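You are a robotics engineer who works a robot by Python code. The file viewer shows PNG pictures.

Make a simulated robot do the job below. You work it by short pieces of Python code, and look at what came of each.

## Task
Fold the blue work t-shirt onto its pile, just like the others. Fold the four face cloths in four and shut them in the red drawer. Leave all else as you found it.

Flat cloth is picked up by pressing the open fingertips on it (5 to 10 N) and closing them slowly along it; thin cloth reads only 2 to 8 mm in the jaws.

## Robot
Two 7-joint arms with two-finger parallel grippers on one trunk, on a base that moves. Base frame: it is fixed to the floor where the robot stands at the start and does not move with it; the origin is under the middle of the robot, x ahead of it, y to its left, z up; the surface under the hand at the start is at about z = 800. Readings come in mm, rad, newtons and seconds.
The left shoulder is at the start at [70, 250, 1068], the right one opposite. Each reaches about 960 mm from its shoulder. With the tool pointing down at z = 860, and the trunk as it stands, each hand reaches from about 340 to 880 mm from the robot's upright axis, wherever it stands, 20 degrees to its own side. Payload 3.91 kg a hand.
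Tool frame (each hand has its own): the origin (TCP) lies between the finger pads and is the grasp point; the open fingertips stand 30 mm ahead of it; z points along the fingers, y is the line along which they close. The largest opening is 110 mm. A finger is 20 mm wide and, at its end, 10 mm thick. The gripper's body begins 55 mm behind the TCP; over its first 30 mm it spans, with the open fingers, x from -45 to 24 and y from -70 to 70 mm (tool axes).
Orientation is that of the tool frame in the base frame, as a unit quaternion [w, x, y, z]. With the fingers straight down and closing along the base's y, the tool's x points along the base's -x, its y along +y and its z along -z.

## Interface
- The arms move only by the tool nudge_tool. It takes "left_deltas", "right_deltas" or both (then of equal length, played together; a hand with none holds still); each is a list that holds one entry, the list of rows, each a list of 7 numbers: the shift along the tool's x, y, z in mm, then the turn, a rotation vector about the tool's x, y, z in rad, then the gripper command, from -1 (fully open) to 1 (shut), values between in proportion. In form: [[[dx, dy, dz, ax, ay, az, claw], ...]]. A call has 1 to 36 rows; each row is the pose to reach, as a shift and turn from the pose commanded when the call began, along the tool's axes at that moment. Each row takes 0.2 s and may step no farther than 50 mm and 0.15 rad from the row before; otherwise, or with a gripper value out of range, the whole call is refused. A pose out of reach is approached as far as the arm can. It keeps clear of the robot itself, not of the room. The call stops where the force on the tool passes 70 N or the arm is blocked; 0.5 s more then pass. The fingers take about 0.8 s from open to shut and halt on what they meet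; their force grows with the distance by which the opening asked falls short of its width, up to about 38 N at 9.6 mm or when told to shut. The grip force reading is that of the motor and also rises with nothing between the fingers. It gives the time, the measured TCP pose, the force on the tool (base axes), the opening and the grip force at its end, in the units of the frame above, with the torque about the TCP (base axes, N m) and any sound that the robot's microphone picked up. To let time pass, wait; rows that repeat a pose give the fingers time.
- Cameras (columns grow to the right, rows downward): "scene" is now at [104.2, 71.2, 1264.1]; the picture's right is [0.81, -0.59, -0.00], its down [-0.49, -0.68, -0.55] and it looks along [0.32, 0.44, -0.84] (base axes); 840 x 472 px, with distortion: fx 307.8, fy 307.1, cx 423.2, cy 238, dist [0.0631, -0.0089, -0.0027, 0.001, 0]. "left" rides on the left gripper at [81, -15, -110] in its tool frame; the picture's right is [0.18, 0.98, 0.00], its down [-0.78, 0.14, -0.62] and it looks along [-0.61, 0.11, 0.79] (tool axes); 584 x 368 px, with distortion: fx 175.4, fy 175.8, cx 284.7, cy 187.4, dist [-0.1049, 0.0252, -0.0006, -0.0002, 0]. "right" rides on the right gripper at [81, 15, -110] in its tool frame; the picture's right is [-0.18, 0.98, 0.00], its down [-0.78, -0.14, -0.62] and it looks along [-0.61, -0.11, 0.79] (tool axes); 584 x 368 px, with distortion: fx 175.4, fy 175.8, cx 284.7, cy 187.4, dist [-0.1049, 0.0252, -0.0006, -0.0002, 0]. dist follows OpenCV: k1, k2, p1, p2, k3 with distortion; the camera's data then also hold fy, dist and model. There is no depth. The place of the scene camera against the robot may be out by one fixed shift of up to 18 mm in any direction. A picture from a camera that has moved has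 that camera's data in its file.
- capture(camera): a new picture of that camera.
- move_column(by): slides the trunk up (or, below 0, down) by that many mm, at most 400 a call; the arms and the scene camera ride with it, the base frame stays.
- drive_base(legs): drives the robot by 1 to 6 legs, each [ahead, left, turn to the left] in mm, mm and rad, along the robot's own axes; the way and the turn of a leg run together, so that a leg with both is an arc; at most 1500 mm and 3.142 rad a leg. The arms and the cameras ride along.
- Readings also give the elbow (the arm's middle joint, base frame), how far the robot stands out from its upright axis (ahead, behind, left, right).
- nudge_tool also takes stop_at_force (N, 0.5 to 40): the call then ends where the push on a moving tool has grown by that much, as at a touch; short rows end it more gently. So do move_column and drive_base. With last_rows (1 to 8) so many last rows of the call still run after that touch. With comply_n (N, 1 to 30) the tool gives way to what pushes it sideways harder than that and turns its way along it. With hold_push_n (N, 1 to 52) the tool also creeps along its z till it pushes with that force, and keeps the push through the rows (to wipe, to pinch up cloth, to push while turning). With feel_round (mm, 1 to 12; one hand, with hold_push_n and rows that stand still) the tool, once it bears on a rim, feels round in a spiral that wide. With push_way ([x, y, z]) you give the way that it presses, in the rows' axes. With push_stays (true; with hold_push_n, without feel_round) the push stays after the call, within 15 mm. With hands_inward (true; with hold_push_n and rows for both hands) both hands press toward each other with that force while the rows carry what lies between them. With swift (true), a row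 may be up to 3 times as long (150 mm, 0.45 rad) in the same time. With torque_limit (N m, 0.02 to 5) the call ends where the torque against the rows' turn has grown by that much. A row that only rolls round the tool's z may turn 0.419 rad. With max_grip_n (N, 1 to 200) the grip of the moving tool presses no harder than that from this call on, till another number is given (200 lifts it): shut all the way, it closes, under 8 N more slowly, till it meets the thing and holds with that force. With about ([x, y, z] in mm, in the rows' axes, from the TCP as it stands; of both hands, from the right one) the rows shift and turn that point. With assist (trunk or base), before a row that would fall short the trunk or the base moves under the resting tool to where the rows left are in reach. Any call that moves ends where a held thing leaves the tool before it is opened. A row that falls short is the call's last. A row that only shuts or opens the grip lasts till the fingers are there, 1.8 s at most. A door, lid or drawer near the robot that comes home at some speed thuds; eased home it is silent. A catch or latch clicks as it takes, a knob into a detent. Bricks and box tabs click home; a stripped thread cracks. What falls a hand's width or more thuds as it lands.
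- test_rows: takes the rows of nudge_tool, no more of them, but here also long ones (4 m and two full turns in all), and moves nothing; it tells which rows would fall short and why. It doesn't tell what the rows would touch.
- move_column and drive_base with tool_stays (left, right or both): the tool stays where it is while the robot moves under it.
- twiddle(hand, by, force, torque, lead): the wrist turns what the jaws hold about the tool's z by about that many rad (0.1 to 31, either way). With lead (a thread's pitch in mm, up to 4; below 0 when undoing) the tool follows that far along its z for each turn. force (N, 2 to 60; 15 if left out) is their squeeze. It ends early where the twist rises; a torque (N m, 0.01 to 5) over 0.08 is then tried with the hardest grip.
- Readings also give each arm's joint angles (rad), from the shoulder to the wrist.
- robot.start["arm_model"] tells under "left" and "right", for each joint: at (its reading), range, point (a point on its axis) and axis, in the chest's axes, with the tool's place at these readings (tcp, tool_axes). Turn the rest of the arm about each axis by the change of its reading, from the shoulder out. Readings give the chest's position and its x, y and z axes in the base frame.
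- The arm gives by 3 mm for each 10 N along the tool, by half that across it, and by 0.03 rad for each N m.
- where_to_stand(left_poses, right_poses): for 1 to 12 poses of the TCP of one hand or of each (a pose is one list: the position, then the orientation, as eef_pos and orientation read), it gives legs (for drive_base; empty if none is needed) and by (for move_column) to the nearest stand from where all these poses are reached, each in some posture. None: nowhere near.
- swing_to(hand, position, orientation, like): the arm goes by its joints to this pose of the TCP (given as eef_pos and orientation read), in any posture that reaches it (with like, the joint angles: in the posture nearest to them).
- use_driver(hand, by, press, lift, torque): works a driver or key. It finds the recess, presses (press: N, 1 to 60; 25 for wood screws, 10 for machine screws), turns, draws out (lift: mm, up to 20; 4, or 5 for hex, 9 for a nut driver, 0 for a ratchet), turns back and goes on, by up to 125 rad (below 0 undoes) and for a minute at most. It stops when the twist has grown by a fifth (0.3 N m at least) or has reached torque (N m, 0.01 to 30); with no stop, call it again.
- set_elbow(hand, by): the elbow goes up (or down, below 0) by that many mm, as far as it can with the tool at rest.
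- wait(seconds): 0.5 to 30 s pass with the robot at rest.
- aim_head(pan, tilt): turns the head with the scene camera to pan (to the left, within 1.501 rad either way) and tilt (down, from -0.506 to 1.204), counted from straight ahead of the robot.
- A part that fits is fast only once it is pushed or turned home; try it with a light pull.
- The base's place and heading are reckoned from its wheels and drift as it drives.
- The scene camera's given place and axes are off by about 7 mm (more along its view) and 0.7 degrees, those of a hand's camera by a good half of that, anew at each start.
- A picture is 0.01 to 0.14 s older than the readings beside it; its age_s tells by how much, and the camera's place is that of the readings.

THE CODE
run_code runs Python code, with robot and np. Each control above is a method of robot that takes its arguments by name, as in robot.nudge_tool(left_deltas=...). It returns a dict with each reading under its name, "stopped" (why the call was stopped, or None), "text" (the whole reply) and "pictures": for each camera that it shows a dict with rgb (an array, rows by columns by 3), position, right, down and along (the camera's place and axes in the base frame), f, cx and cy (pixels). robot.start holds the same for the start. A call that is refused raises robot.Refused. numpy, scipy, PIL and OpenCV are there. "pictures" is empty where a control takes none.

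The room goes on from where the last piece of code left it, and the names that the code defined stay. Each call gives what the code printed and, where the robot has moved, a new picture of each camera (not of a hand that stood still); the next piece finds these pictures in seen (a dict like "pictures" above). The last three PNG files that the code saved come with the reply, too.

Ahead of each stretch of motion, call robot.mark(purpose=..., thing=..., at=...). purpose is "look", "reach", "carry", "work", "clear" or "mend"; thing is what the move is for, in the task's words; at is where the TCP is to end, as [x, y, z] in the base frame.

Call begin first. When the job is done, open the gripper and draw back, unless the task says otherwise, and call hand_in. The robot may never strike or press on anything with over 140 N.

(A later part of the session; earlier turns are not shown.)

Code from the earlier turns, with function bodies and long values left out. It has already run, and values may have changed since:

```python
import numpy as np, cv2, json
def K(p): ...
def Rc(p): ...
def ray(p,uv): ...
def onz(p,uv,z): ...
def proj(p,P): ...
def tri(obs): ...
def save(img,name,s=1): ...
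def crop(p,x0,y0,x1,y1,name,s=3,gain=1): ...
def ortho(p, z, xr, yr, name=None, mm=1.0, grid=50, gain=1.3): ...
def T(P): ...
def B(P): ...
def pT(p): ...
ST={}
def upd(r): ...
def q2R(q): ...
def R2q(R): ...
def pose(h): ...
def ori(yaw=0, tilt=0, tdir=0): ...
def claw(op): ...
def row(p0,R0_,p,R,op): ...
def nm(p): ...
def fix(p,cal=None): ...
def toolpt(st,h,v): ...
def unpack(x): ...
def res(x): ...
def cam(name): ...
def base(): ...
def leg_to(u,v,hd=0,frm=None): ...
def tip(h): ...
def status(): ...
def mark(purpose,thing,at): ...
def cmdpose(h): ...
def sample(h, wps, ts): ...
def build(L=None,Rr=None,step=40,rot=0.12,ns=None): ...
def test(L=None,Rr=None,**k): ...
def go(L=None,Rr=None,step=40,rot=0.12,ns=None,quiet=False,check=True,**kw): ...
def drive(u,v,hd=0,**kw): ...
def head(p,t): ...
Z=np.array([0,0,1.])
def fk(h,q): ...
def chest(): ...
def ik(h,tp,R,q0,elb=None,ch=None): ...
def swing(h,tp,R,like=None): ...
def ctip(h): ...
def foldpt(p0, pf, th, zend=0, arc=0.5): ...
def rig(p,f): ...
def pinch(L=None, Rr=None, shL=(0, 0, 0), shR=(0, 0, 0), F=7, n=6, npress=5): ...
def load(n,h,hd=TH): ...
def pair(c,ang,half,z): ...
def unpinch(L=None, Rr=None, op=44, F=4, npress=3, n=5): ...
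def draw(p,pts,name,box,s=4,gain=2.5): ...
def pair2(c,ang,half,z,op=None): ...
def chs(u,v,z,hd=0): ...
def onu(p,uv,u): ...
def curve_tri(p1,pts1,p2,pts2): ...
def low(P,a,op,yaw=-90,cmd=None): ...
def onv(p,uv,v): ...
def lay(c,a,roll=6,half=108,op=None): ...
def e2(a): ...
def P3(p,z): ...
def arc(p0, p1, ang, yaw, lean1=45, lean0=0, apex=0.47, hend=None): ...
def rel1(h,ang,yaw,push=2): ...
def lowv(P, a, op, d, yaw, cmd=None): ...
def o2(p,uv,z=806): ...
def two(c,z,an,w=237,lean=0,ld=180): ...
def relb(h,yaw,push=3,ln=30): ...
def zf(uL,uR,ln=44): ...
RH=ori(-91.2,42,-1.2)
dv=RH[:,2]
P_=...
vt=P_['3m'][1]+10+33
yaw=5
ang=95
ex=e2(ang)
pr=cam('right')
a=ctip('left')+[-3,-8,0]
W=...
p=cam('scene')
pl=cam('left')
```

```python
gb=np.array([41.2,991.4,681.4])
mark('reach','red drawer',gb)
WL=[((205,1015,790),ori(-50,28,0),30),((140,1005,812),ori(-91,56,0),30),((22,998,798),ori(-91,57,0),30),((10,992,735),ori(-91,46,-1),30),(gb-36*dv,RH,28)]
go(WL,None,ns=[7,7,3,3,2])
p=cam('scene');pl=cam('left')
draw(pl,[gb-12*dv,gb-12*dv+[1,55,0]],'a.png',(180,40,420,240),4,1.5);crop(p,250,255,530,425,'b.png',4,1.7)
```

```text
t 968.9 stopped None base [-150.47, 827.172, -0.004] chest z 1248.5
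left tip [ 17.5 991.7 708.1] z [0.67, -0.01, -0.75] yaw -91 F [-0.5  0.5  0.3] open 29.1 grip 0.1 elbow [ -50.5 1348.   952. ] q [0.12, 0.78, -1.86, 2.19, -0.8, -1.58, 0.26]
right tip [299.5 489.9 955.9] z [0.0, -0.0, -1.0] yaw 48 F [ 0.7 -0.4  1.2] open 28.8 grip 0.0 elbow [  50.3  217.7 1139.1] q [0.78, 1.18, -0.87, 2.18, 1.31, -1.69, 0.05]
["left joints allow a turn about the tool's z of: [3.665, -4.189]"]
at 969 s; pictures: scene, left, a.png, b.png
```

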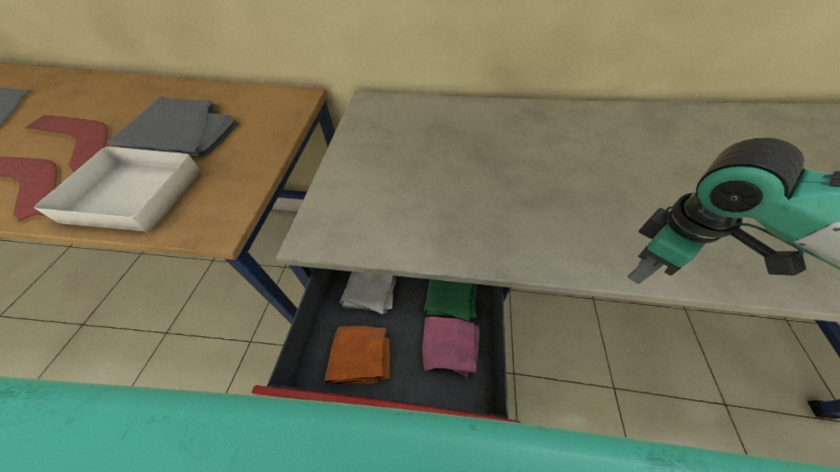

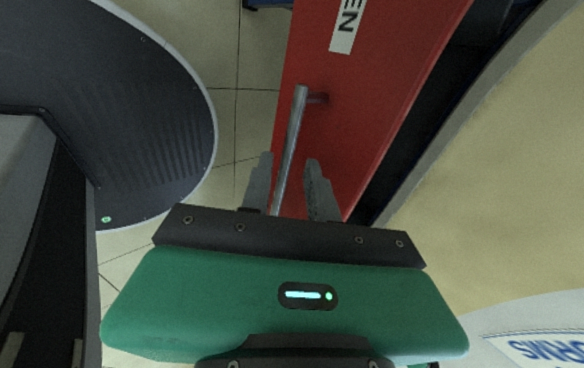

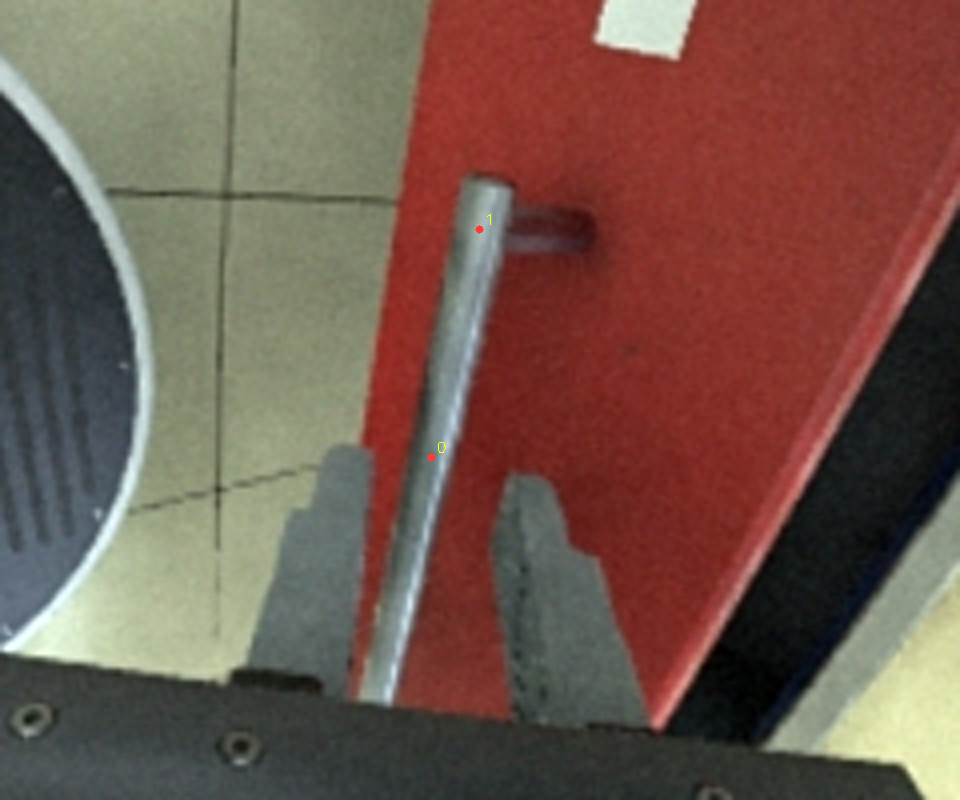

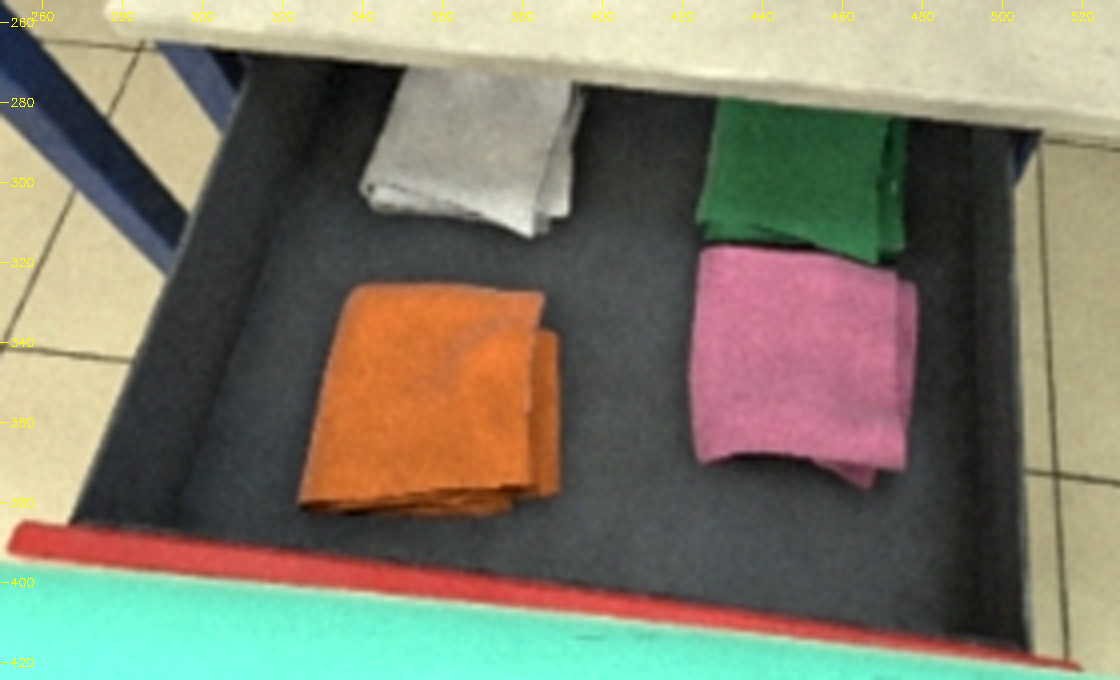

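```python
go([(gb-8*dv,RH,26),(gb-1*dv,RH,22),(None,None,0),(None,None,0)],None,ns=[3,1,3,1],quiet=True)
print(ST['left_opening'],tip('left'),ST['left_force'])
g1=tip('left').copy();push=e2(-1.45)
mark('work','red drawer',(331,984.4,682.6))
r=go([(g1+12*push,RH,0),(g1+130*push+[0,0,0.6],RH,0),(g1+245*push+[0,0,1],RH,0),(g1+262*push+[0,0,1],RH,0)],None,ns=[2,6,6,3],comply_n=8)
g2=tip('left').copy()
r=go([(np.array([337,g2[1]-1,g2[2]]),RH,0)],None,ns=[10],stop_at_force=14)
print(r['stopped'],[l for l in r['text'].split('\n') if 'sound' in l.lower() or 'heard' in l.lower()])
p=cam('scene');crop(p,290,250,530,330,'a.png',5,1.5)
```

```text
11.8 [ 40.5 991.2 681.9] [1.0, -1.8, 0.3]
t 975.2 stopped None base [-150.47, 827.172, -0.004] chest z 1248.5
left tip [297.5 985.1 683.1] z [0.66, -0.02, -0.75] yaw -92 F [-7.9  1.5  0.8] open 11.8 grip 38.1 elbow [  68.9 1329.2  972. ] q [0.49, 0.72, -1.53, 1.94, -0.22, -1.2, 0.02]
right tip [299.2 489.9 956. ] z [0.0, -0.0, -1.0] yaw 48 F [ 0.6 -0.5  1. ] open 28.8 grip 0.1 elbow [  49.8  216.7 1139. ] q [0.78, 1.18, -0.87, 2.18, 1.31, -1.69, 0.05]
["left joints allow a turn about the tool's z of: [3.84, -4.363]"]
t 977.9 stopped stopped in row 10 (left hand): the force on the tool changed by as much as was asked; the commanded pose now lies on the row's line, as far along as the tool got base [-150.193, 827.055, -0.004] chest z 1248.6
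left tip [328.9 984.3 683.3] z [0.67, -0.02, -0.74] yaw -91 F [-2.3  0.7  0.1] open 11.8 grip 38.2 elbow [  78.9 1322.9  972. ] q [0.52, 0.7, -1.5, 1.88, -0.19, -1.16, -0.0]
right tip [299.4 489.7 955.9] z [0.0, -0.0, -1.0] yaw 48 F [ 0.2 -0.3  1.2] open 28.8 grip 0.1 elbow [  49.8  216.7 1139. ] q [0.78, 1.18, -0.87, 2.18, 1.31, -1.69, 0.05]
["left joints allow a turn about the tool's z of: [3.84, -4.189]", 'heard: click', "stopped in row 10 (left hand): the force on the tool changed by as much as was asked; the commanded pose now lies on the row's line, as far along as the tool got"]
stopped in row 10 (left hand): the force on the tool changed by as much as was asked; the commanded pose now lies on the row's line, as far along as the tool got ['heard: click']
at 978 s; pictures: scene, left, a.png
```

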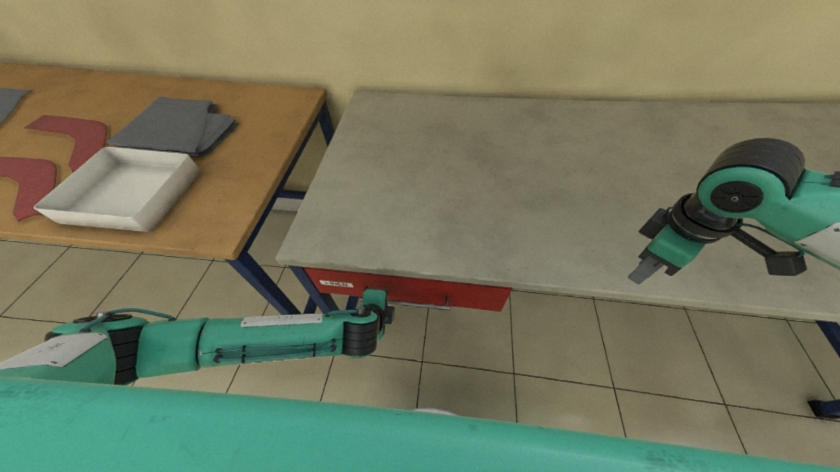

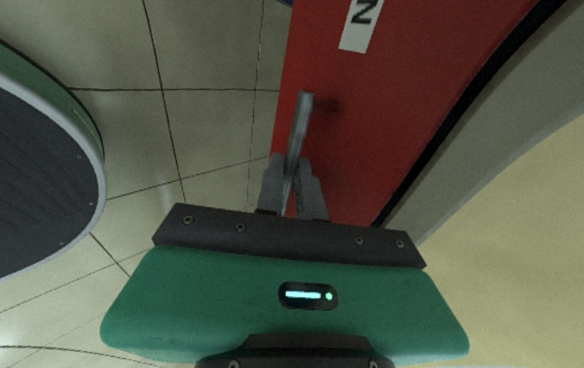

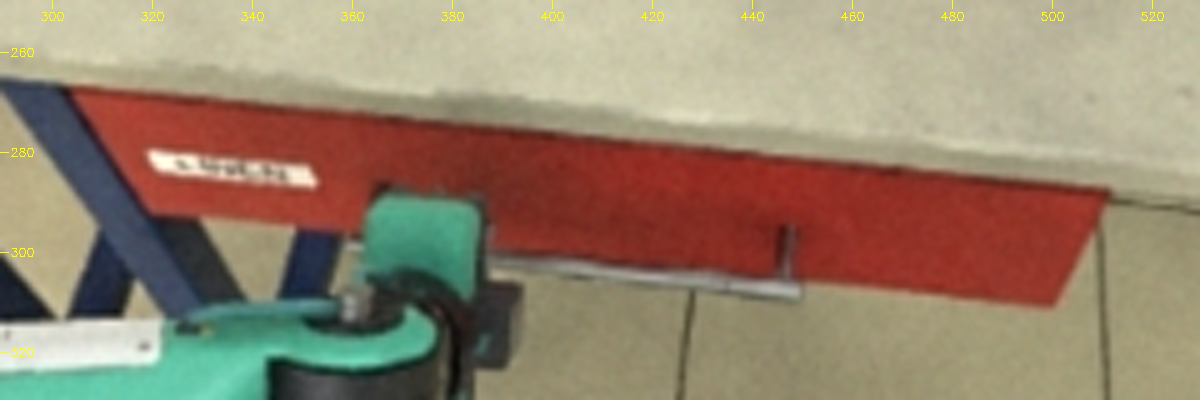

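```python
a=tip('left').copy()
mark('clear','red drawer',(230,1060,830))
go([(a,RH,26),(a-42*dv,RH,28),((230,1060,830),ori(-70,35,0),80)],None,ns=[2,3,6])
p0=cam('scene');crop(p0,290,250,530,330,'a.png',5,1.5)
mark('look','blue work t-shirt',ctip('left'))
head(-0.95,0.5)
p=cam('scene');c=np.ravel(proj(p,np.array([700,-433,850.])));print(c)
x,y=int(c[0]),int(c[1]);crop(p,max(x-110,0),max(y-70,0),x+110,y+70,'b.png',5,1.6)
```

```text
t 980.5 stopped None base [-150.377, 827.133, -0.004] chest z 1247.8
left tip [ 228.8 1060.3  830.3] z [0.58, 0.0, -0.81] yaw -65 F [-0.1  0.7  0.3] open 79.8 grip 0.1 elbow [  13.4 1417.5 1054. ] q [0.42, 1.05, -1.33, 2.46, 0.01, -1.4, 0.23]
right tip [299.2 490.3 955.9] z [0.0, -0.0, -1.0] yaw 48 F [ 0.6 -0.2  1.3] open 28.8 grip 0.0 elbow [  49.8  216.5 1137.8] q [0.78, 1.18, -0.87, 2.18, 1.31, -1.69, 0.05]
["left joints allow a turn about the tool's z of: [4.014, -4.189]"]
[443.3 219.7]
at 982 s; pictures: scene, left, a.png, b.png
```

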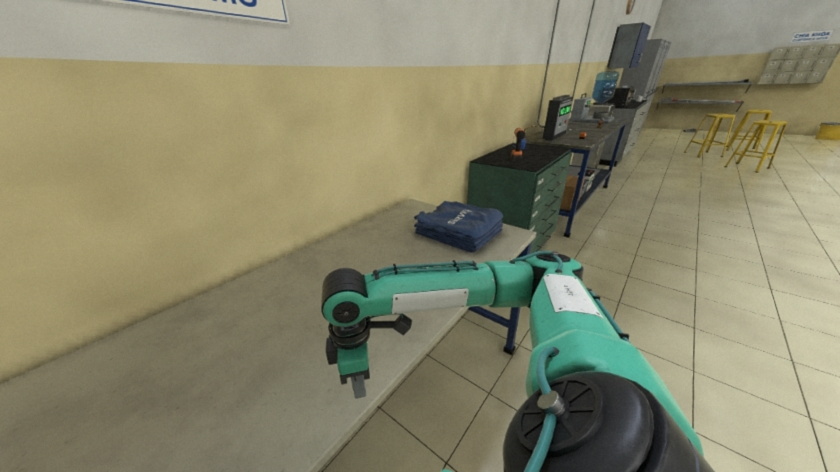

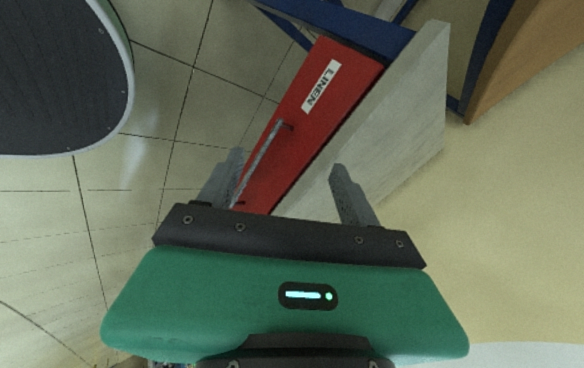

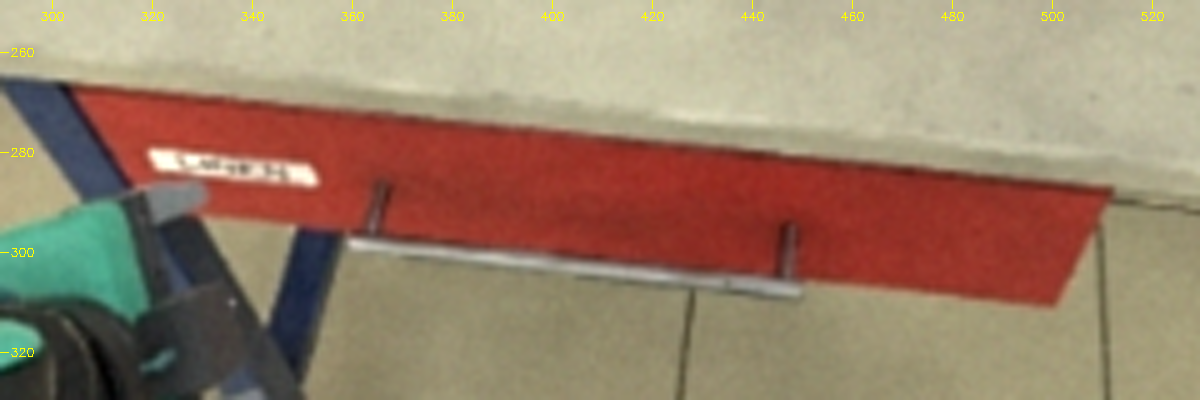

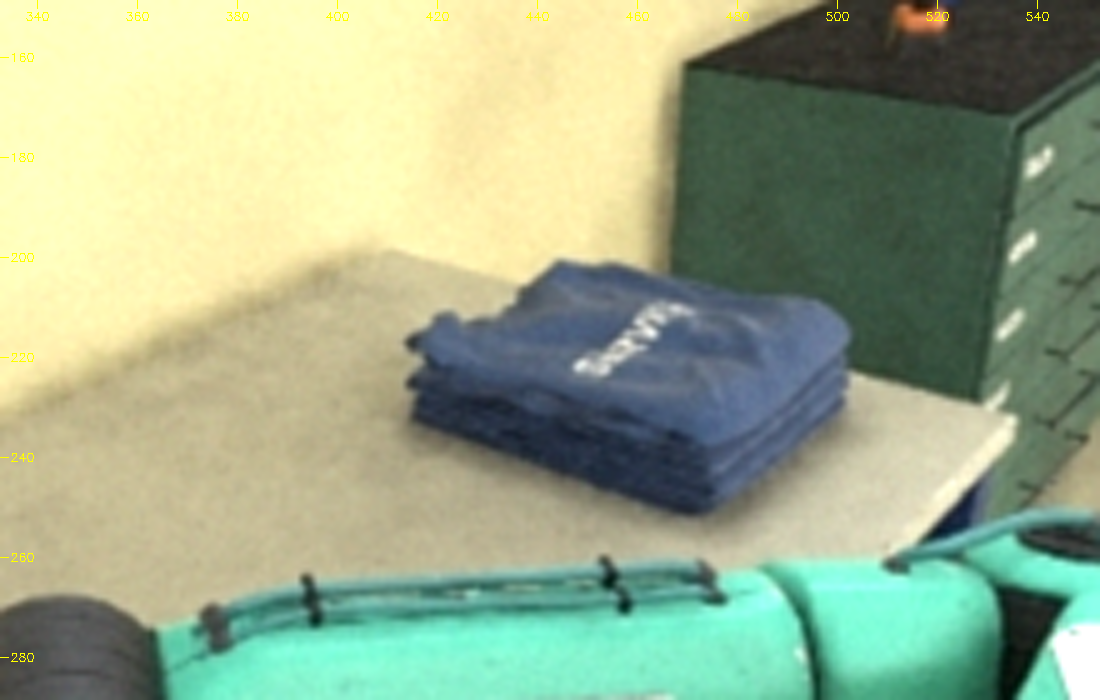

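Request:
hand_in()

```text
Handed in.
```

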